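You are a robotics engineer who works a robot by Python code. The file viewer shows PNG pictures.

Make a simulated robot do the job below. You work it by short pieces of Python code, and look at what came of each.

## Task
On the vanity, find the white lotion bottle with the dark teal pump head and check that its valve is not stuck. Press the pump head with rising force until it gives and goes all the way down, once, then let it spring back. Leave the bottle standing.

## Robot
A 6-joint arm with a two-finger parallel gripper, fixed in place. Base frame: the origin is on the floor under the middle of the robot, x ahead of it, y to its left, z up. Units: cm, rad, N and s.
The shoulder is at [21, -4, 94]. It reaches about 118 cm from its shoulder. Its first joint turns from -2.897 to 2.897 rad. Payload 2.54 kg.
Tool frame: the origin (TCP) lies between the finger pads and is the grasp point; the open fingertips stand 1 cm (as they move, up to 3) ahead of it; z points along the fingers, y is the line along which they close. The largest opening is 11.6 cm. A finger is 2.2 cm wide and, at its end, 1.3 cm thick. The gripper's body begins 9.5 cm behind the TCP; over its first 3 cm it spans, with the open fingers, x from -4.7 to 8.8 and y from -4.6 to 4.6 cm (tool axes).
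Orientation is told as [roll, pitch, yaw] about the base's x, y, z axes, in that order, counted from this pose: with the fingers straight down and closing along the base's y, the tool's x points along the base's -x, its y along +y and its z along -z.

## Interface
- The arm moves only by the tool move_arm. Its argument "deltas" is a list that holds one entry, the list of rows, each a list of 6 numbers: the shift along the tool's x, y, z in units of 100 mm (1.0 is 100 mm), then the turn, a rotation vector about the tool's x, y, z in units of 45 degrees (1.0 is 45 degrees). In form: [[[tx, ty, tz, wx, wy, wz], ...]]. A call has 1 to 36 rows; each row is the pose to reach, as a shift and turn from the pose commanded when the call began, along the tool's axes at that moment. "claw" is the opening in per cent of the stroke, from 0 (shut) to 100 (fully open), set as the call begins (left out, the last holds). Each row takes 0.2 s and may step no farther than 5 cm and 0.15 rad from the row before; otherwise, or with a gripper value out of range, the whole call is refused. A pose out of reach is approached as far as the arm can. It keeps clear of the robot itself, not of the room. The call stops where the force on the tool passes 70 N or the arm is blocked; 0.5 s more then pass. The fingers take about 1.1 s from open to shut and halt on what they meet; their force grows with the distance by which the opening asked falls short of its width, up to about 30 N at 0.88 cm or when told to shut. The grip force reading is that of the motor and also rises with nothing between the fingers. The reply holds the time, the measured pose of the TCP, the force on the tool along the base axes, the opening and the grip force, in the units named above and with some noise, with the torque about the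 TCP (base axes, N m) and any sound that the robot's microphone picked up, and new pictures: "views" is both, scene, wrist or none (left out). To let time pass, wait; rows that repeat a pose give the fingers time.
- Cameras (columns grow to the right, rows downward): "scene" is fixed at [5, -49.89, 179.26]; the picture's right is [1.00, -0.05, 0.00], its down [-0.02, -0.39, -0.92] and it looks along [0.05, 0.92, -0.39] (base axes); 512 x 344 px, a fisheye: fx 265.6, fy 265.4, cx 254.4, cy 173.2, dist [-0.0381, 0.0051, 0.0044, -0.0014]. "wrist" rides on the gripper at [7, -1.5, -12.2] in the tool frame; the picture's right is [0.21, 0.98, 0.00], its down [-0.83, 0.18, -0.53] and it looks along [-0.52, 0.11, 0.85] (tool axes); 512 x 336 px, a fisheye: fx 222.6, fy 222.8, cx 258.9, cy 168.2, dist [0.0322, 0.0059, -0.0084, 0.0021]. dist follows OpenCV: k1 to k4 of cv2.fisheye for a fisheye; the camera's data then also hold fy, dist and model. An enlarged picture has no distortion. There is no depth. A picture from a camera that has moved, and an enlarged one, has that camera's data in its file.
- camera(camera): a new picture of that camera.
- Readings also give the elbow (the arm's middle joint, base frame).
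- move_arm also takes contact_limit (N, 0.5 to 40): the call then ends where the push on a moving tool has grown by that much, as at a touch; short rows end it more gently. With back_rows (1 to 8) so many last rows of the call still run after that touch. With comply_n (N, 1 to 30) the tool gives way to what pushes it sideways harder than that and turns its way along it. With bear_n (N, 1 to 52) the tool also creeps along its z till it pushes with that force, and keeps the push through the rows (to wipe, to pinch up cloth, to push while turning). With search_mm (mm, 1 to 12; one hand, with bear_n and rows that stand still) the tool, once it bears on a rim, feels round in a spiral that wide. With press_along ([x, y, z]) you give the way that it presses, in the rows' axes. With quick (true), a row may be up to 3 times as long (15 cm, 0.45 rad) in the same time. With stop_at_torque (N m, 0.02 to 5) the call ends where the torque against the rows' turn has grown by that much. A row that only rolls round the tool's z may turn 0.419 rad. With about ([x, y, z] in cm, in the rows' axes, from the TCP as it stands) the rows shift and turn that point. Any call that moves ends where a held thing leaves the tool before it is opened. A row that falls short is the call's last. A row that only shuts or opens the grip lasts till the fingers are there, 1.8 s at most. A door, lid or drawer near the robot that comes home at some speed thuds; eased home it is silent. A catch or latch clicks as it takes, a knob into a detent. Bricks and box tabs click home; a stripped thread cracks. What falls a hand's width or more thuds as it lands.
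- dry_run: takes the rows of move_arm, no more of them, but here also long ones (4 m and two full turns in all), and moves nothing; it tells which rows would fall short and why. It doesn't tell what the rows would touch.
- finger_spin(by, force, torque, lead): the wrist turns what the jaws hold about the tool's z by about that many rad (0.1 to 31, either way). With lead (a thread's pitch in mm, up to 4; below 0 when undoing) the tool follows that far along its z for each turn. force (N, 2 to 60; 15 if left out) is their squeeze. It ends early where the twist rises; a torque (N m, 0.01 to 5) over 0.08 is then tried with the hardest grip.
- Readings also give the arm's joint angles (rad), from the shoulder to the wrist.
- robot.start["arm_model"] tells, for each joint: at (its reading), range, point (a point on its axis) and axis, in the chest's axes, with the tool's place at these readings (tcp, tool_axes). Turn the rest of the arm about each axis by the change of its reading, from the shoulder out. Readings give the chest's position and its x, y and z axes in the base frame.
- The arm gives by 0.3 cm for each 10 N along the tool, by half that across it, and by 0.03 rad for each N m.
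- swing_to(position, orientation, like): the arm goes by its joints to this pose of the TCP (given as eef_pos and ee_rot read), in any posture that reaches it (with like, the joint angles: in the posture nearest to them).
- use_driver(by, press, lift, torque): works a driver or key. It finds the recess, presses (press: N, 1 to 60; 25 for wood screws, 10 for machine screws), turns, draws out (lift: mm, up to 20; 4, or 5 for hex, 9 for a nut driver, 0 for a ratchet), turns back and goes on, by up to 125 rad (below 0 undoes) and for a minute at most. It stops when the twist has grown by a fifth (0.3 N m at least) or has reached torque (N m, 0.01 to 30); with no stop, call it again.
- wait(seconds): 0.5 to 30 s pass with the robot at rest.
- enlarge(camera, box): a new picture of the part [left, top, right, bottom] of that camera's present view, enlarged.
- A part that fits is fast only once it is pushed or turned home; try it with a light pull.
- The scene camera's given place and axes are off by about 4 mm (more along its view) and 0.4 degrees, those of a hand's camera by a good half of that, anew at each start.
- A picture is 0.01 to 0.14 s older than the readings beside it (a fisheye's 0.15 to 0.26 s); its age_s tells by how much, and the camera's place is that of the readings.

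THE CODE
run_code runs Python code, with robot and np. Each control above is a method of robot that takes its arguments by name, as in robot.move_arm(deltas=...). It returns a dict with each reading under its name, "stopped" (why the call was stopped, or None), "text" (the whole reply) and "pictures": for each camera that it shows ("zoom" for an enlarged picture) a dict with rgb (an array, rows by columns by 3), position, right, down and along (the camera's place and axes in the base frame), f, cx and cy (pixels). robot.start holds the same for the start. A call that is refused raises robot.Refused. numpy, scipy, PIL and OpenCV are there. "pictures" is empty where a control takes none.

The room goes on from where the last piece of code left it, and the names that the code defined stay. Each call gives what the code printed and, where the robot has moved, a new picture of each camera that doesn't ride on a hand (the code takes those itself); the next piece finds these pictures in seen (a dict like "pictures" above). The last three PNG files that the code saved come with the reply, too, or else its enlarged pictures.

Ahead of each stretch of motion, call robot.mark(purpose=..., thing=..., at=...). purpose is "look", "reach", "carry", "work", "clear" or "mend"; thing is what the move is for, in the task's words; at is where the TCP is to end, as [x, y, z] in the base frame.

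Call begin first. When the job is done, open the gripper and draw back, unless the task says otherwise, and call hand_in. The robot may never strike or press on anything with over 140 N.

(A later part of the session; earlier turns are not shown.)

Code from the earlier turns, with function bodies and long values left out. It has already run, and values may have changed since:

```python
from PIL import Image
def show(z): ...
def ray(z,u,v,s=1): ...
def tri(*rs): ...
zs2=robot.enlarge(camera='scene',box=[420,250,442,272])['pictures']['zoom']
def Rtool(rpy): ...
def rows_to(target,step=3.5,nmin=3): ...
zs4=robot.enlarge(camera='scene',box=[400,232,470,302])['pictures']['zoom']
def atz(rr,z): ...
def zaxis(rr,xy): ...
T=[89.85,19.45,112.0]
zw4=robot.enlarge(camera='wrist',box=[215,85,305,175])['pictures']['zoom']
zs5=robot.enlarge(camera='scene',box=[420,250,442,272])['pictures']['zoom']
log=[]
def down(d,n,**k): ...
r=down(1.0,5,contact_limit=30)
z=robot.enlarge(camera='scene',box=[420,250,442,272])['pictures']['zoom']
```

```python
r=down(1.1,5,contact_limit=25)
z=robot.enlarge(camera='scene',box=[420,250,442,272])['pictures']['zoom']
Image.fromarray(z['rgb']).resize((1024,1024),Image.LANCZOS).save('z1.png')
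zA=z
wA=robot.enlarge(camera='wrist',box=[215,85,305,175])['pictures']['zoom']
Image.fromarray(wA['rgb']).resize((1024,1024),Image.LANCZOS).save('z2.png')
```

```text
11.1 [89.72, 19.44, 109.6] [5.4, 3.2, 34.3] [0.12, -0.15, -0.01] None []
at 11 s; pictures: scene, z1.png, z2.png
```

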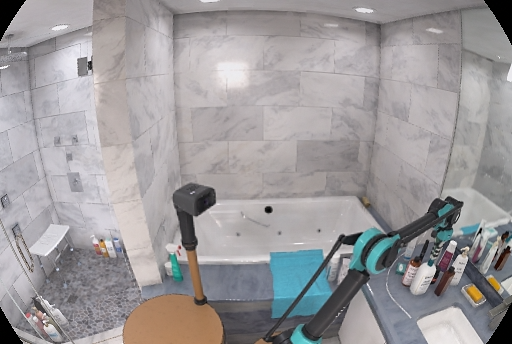

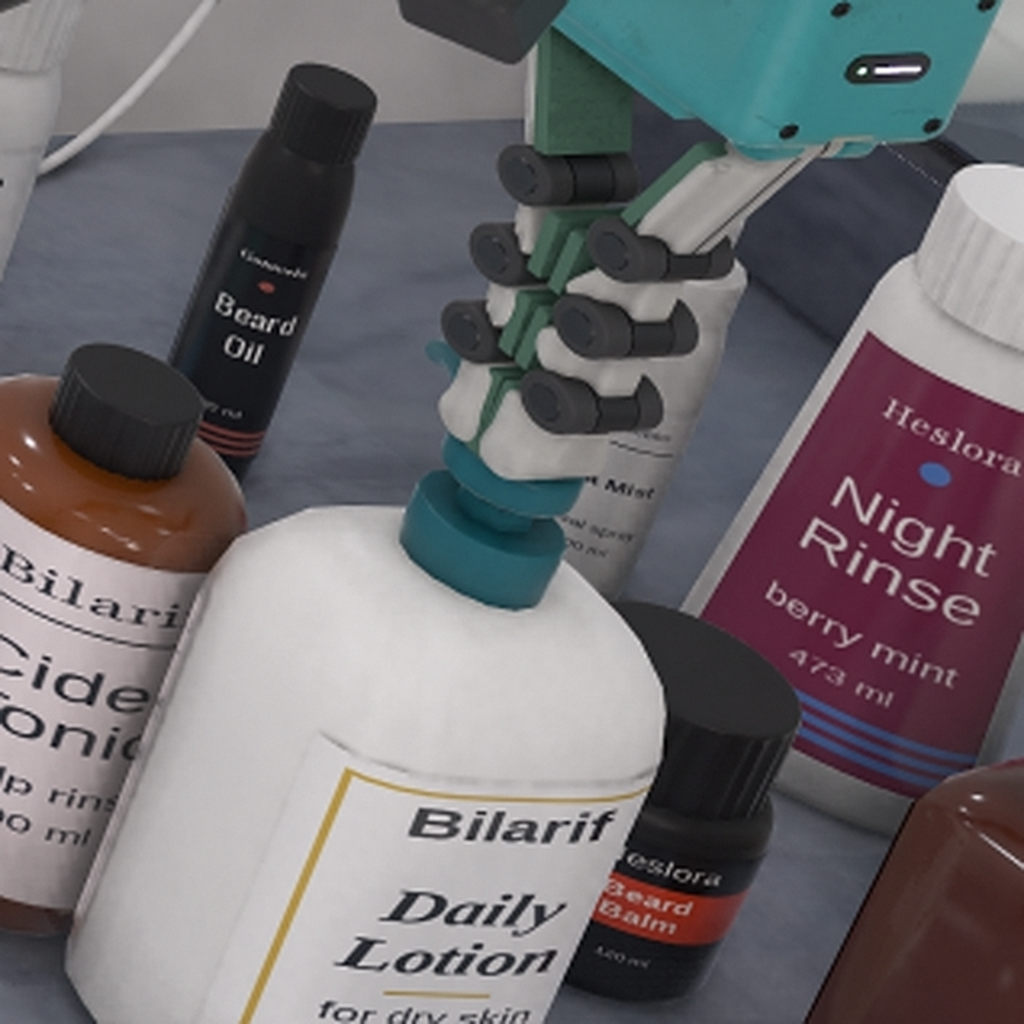

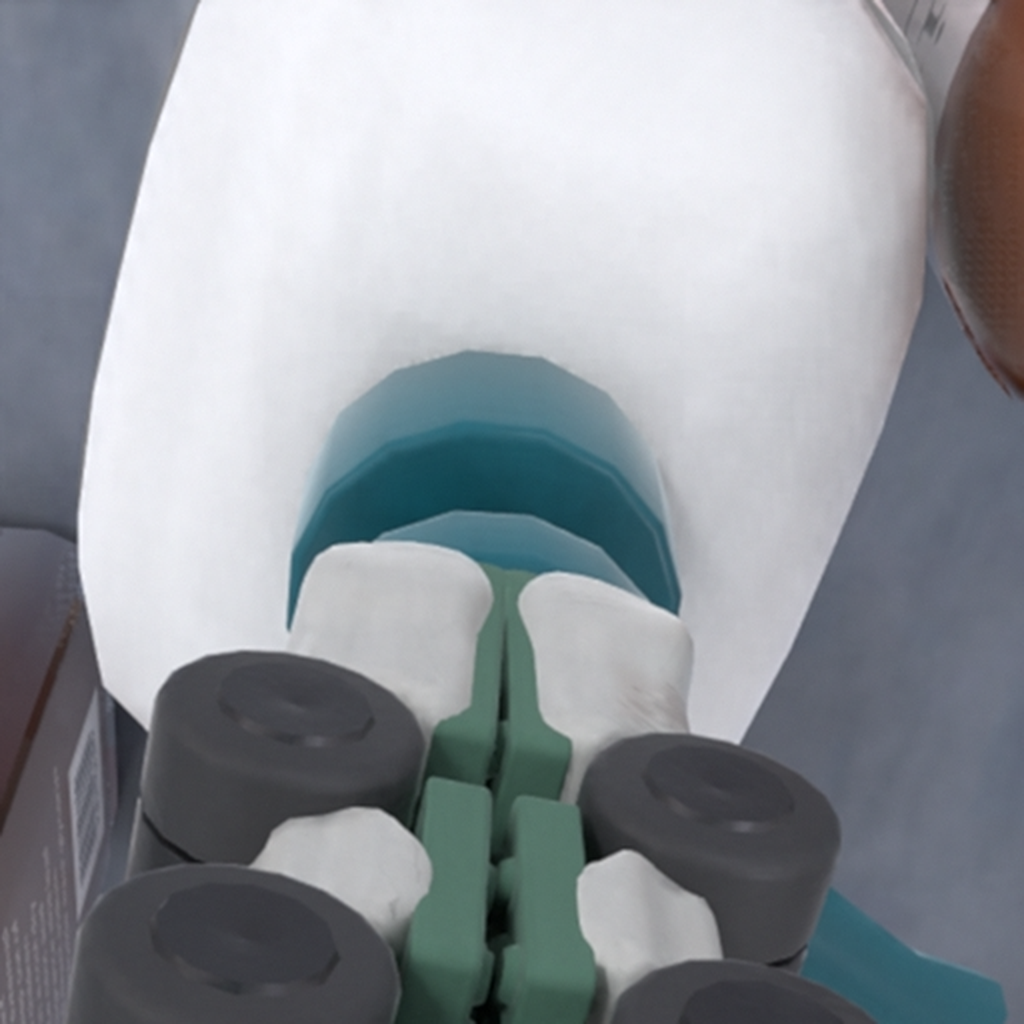

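```python
r=down(0.35,3)
zB=robot.enlarge(camera='scene',box=[420,250,442,272])['pictures']['zoom']
crop=lambda z:np.array(Image.fromarray(z['rgb'][135:315,190:320]).resize((520,720),Image.LANCZOS))
Image.fromarray(np.hstack([crop(zs2),crop(zA),crop(zB)])).save('z1.png')
```

```text
11.9 [89.7, 19.43, 109.59] [6.8, 1.6, 44.7] [0.05, -0.22, 0.04] None []
at 12 s; pictures: scene, z1.png
```

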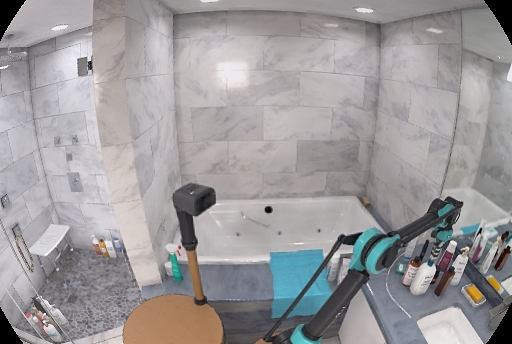

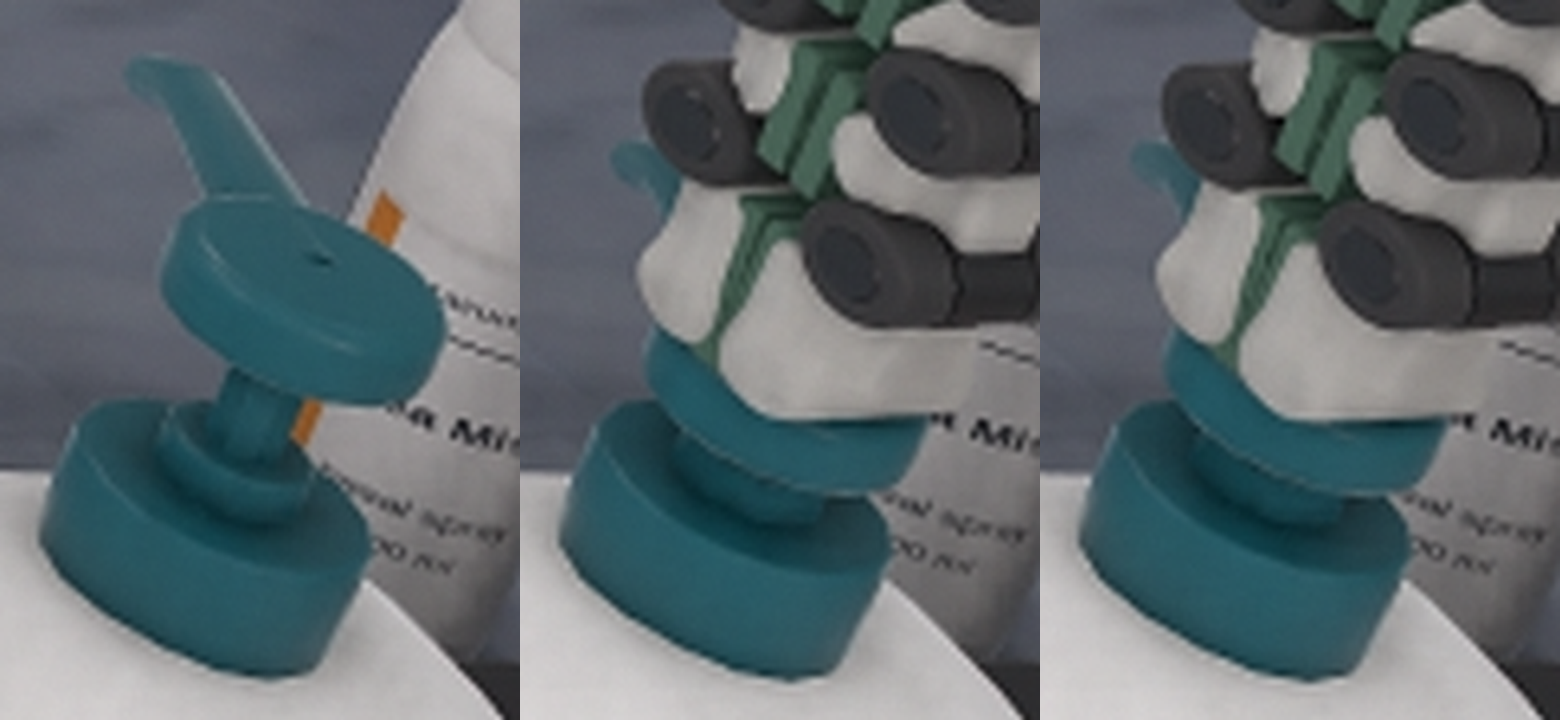

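```python
robot.mark(purpose='clear',thing='dark teal pump head of the white lotion bottle',at=[89.85,19.45,114.5])
ups=[0.4,0.9,1.4,1.9,2.4,2.9,3.6,4.8,6.5]
r=robot.move_arm(deltas=[[[0,0,-u/10,0,0,0] for u in ups]])
print(r['text'])
cmd=np.array([89.85,19.45,114.45])
T=[80,15,124]
robot.mark(purpose='clear',thing='white lotion bottle',at=T)
r=robot.move_arm(deltas=[rows_to(T,3.5)],claw=100)
cmd=np.array(T,float)
print(r['text'])
zC=robot.enlarge(camera='scene',box=[420,250,442,272])['pictures']['zoom']
Image.fromarray(np.hstack([crop(zs2),crop(zB),crop(zC)])).save('z1.png')
zD=robot.enlarge(camera='scene',box=[400,232,470,302])['pictures']['zoom']
Image.fromarray(np.hstack([zs4['rgb'],zD['rgb']])).save('z2.png')
w=robot.camera(camera='wrist')['pictures']['wrist']
Image.fromarray(w['rgb']).resize((1024,672),Image.LANCZOS).save('w1.png')
```

```text
time: 14.1
eef_pos: [89.74, 19.38, 114.52]
ee_rot: [-0.003, 0.002, -0.002]
contact_force: [-0.2, -0.3, 0.2]
torque: [-0.04, -0.01, 0.05]
grip_width: 0.02
gripper_force: 25.0
joint angles: [-0.33, 0.564, 0.0, 1.384, -0.003, 1.571, 0.332]
elbow: [43.53, 3.62, 131.43]
joints allow a turn about the tool's z of: [2.618, -3.316]
chest position: [20.99, 0.1, 94.02]
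chest axes: [[1.0, 0.0, -0.0011], [0.0, 1.0, -0.0002], [0.0011, 0.0002, 1.0]]
time: 16.0
eef_pos: [79.95, 14.88, 123.92]
ee_rot: [-0.003, -0.002, -0.003]
contact_force: [0.2, 0.2, -0.1]
torque: [0.0, 0.03, -0.03]
grip_width: 11.58
gripper_force: 0.2
joint angles: [-0.312, 0.326, 0.0, 1.253, -0.002, 1.569, 0.314]
elbow: [34.55, 0.53, 136.09]
joints allow a turn about the tool's z of: [2.618, -3.316]
chest position: [20.99, 0.1, 94.02]
chest axes: [[1.0, 0.0, -0.001], [0.0, 1.0, -0.0001], [0.001, 0.0001, 1.0]]
at 16 s; pictures: scene, z1.png, z2.png, w1.png
```

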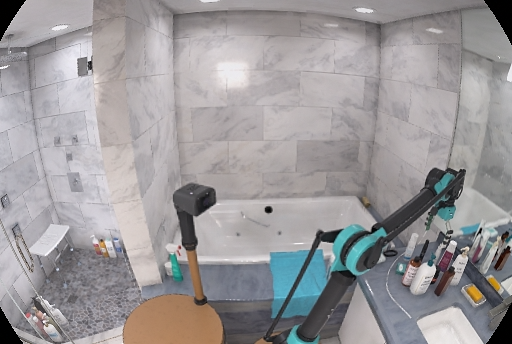

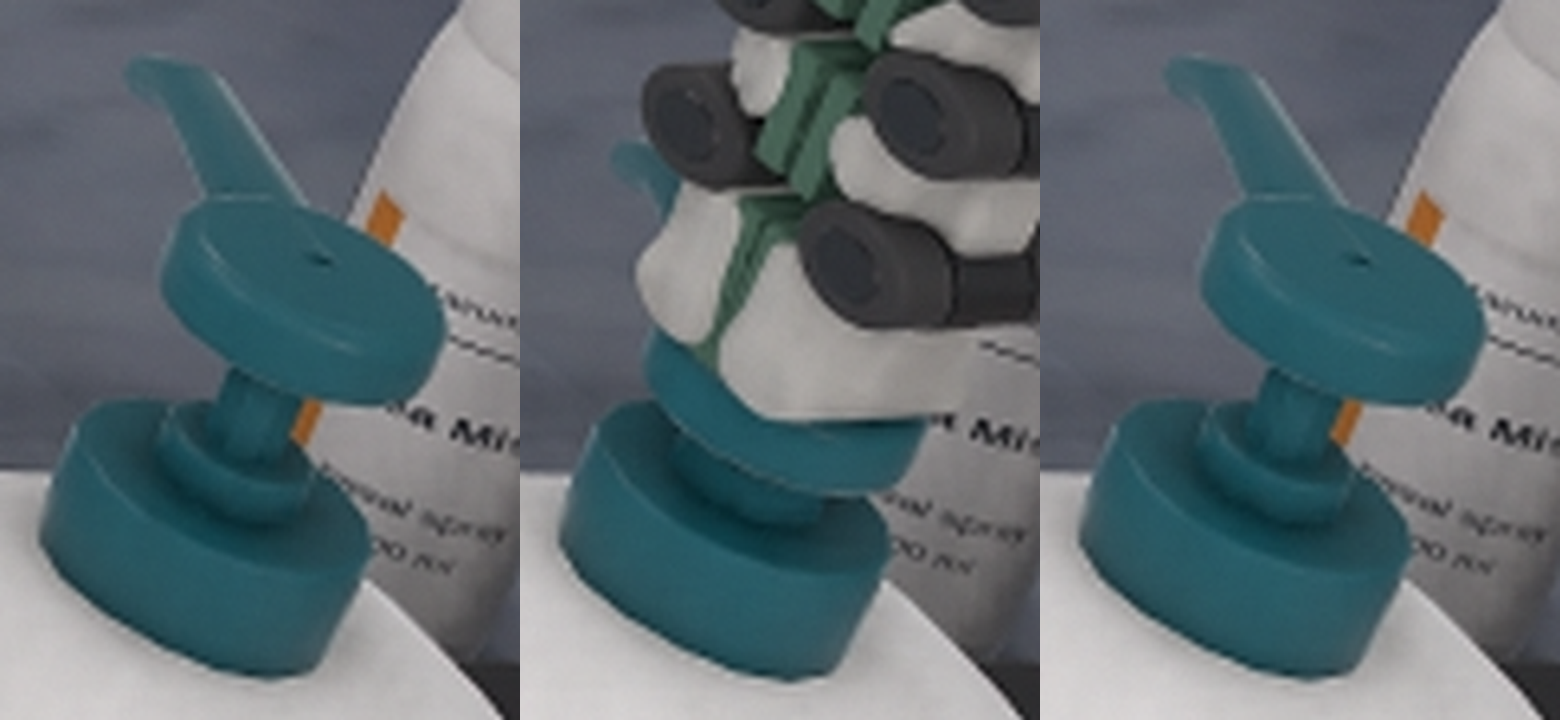

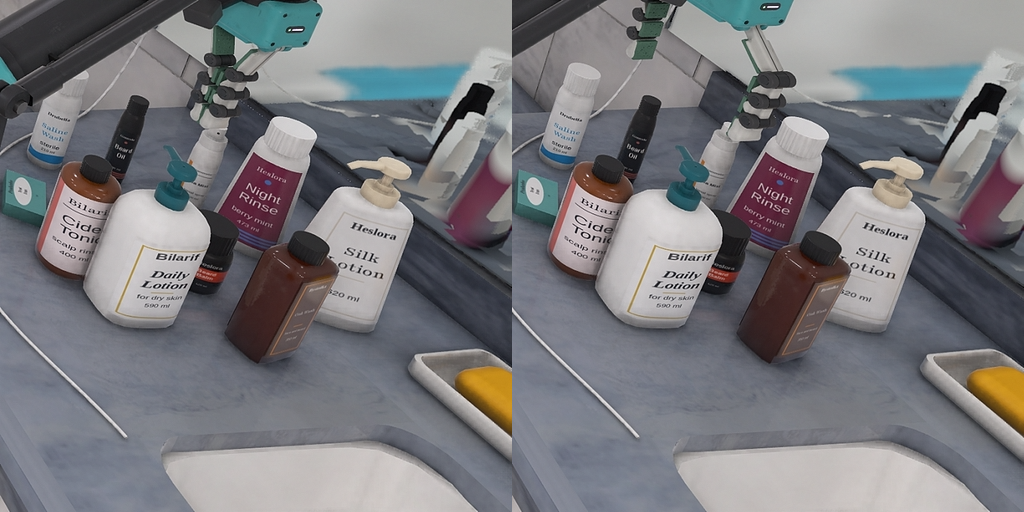

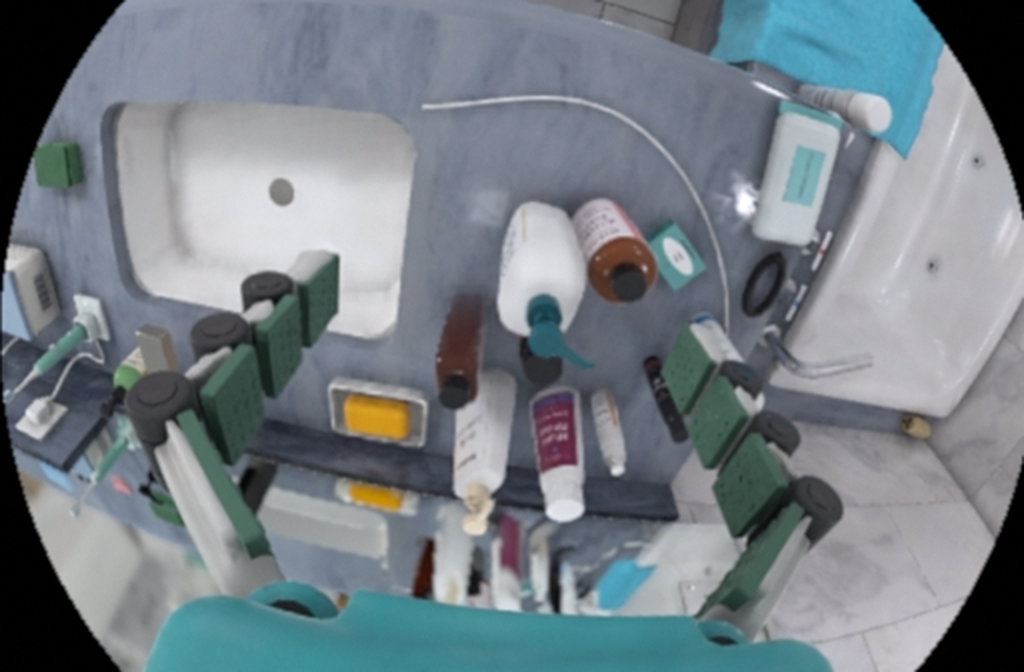

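Request:
hand_in()

```text
Handed in.
```

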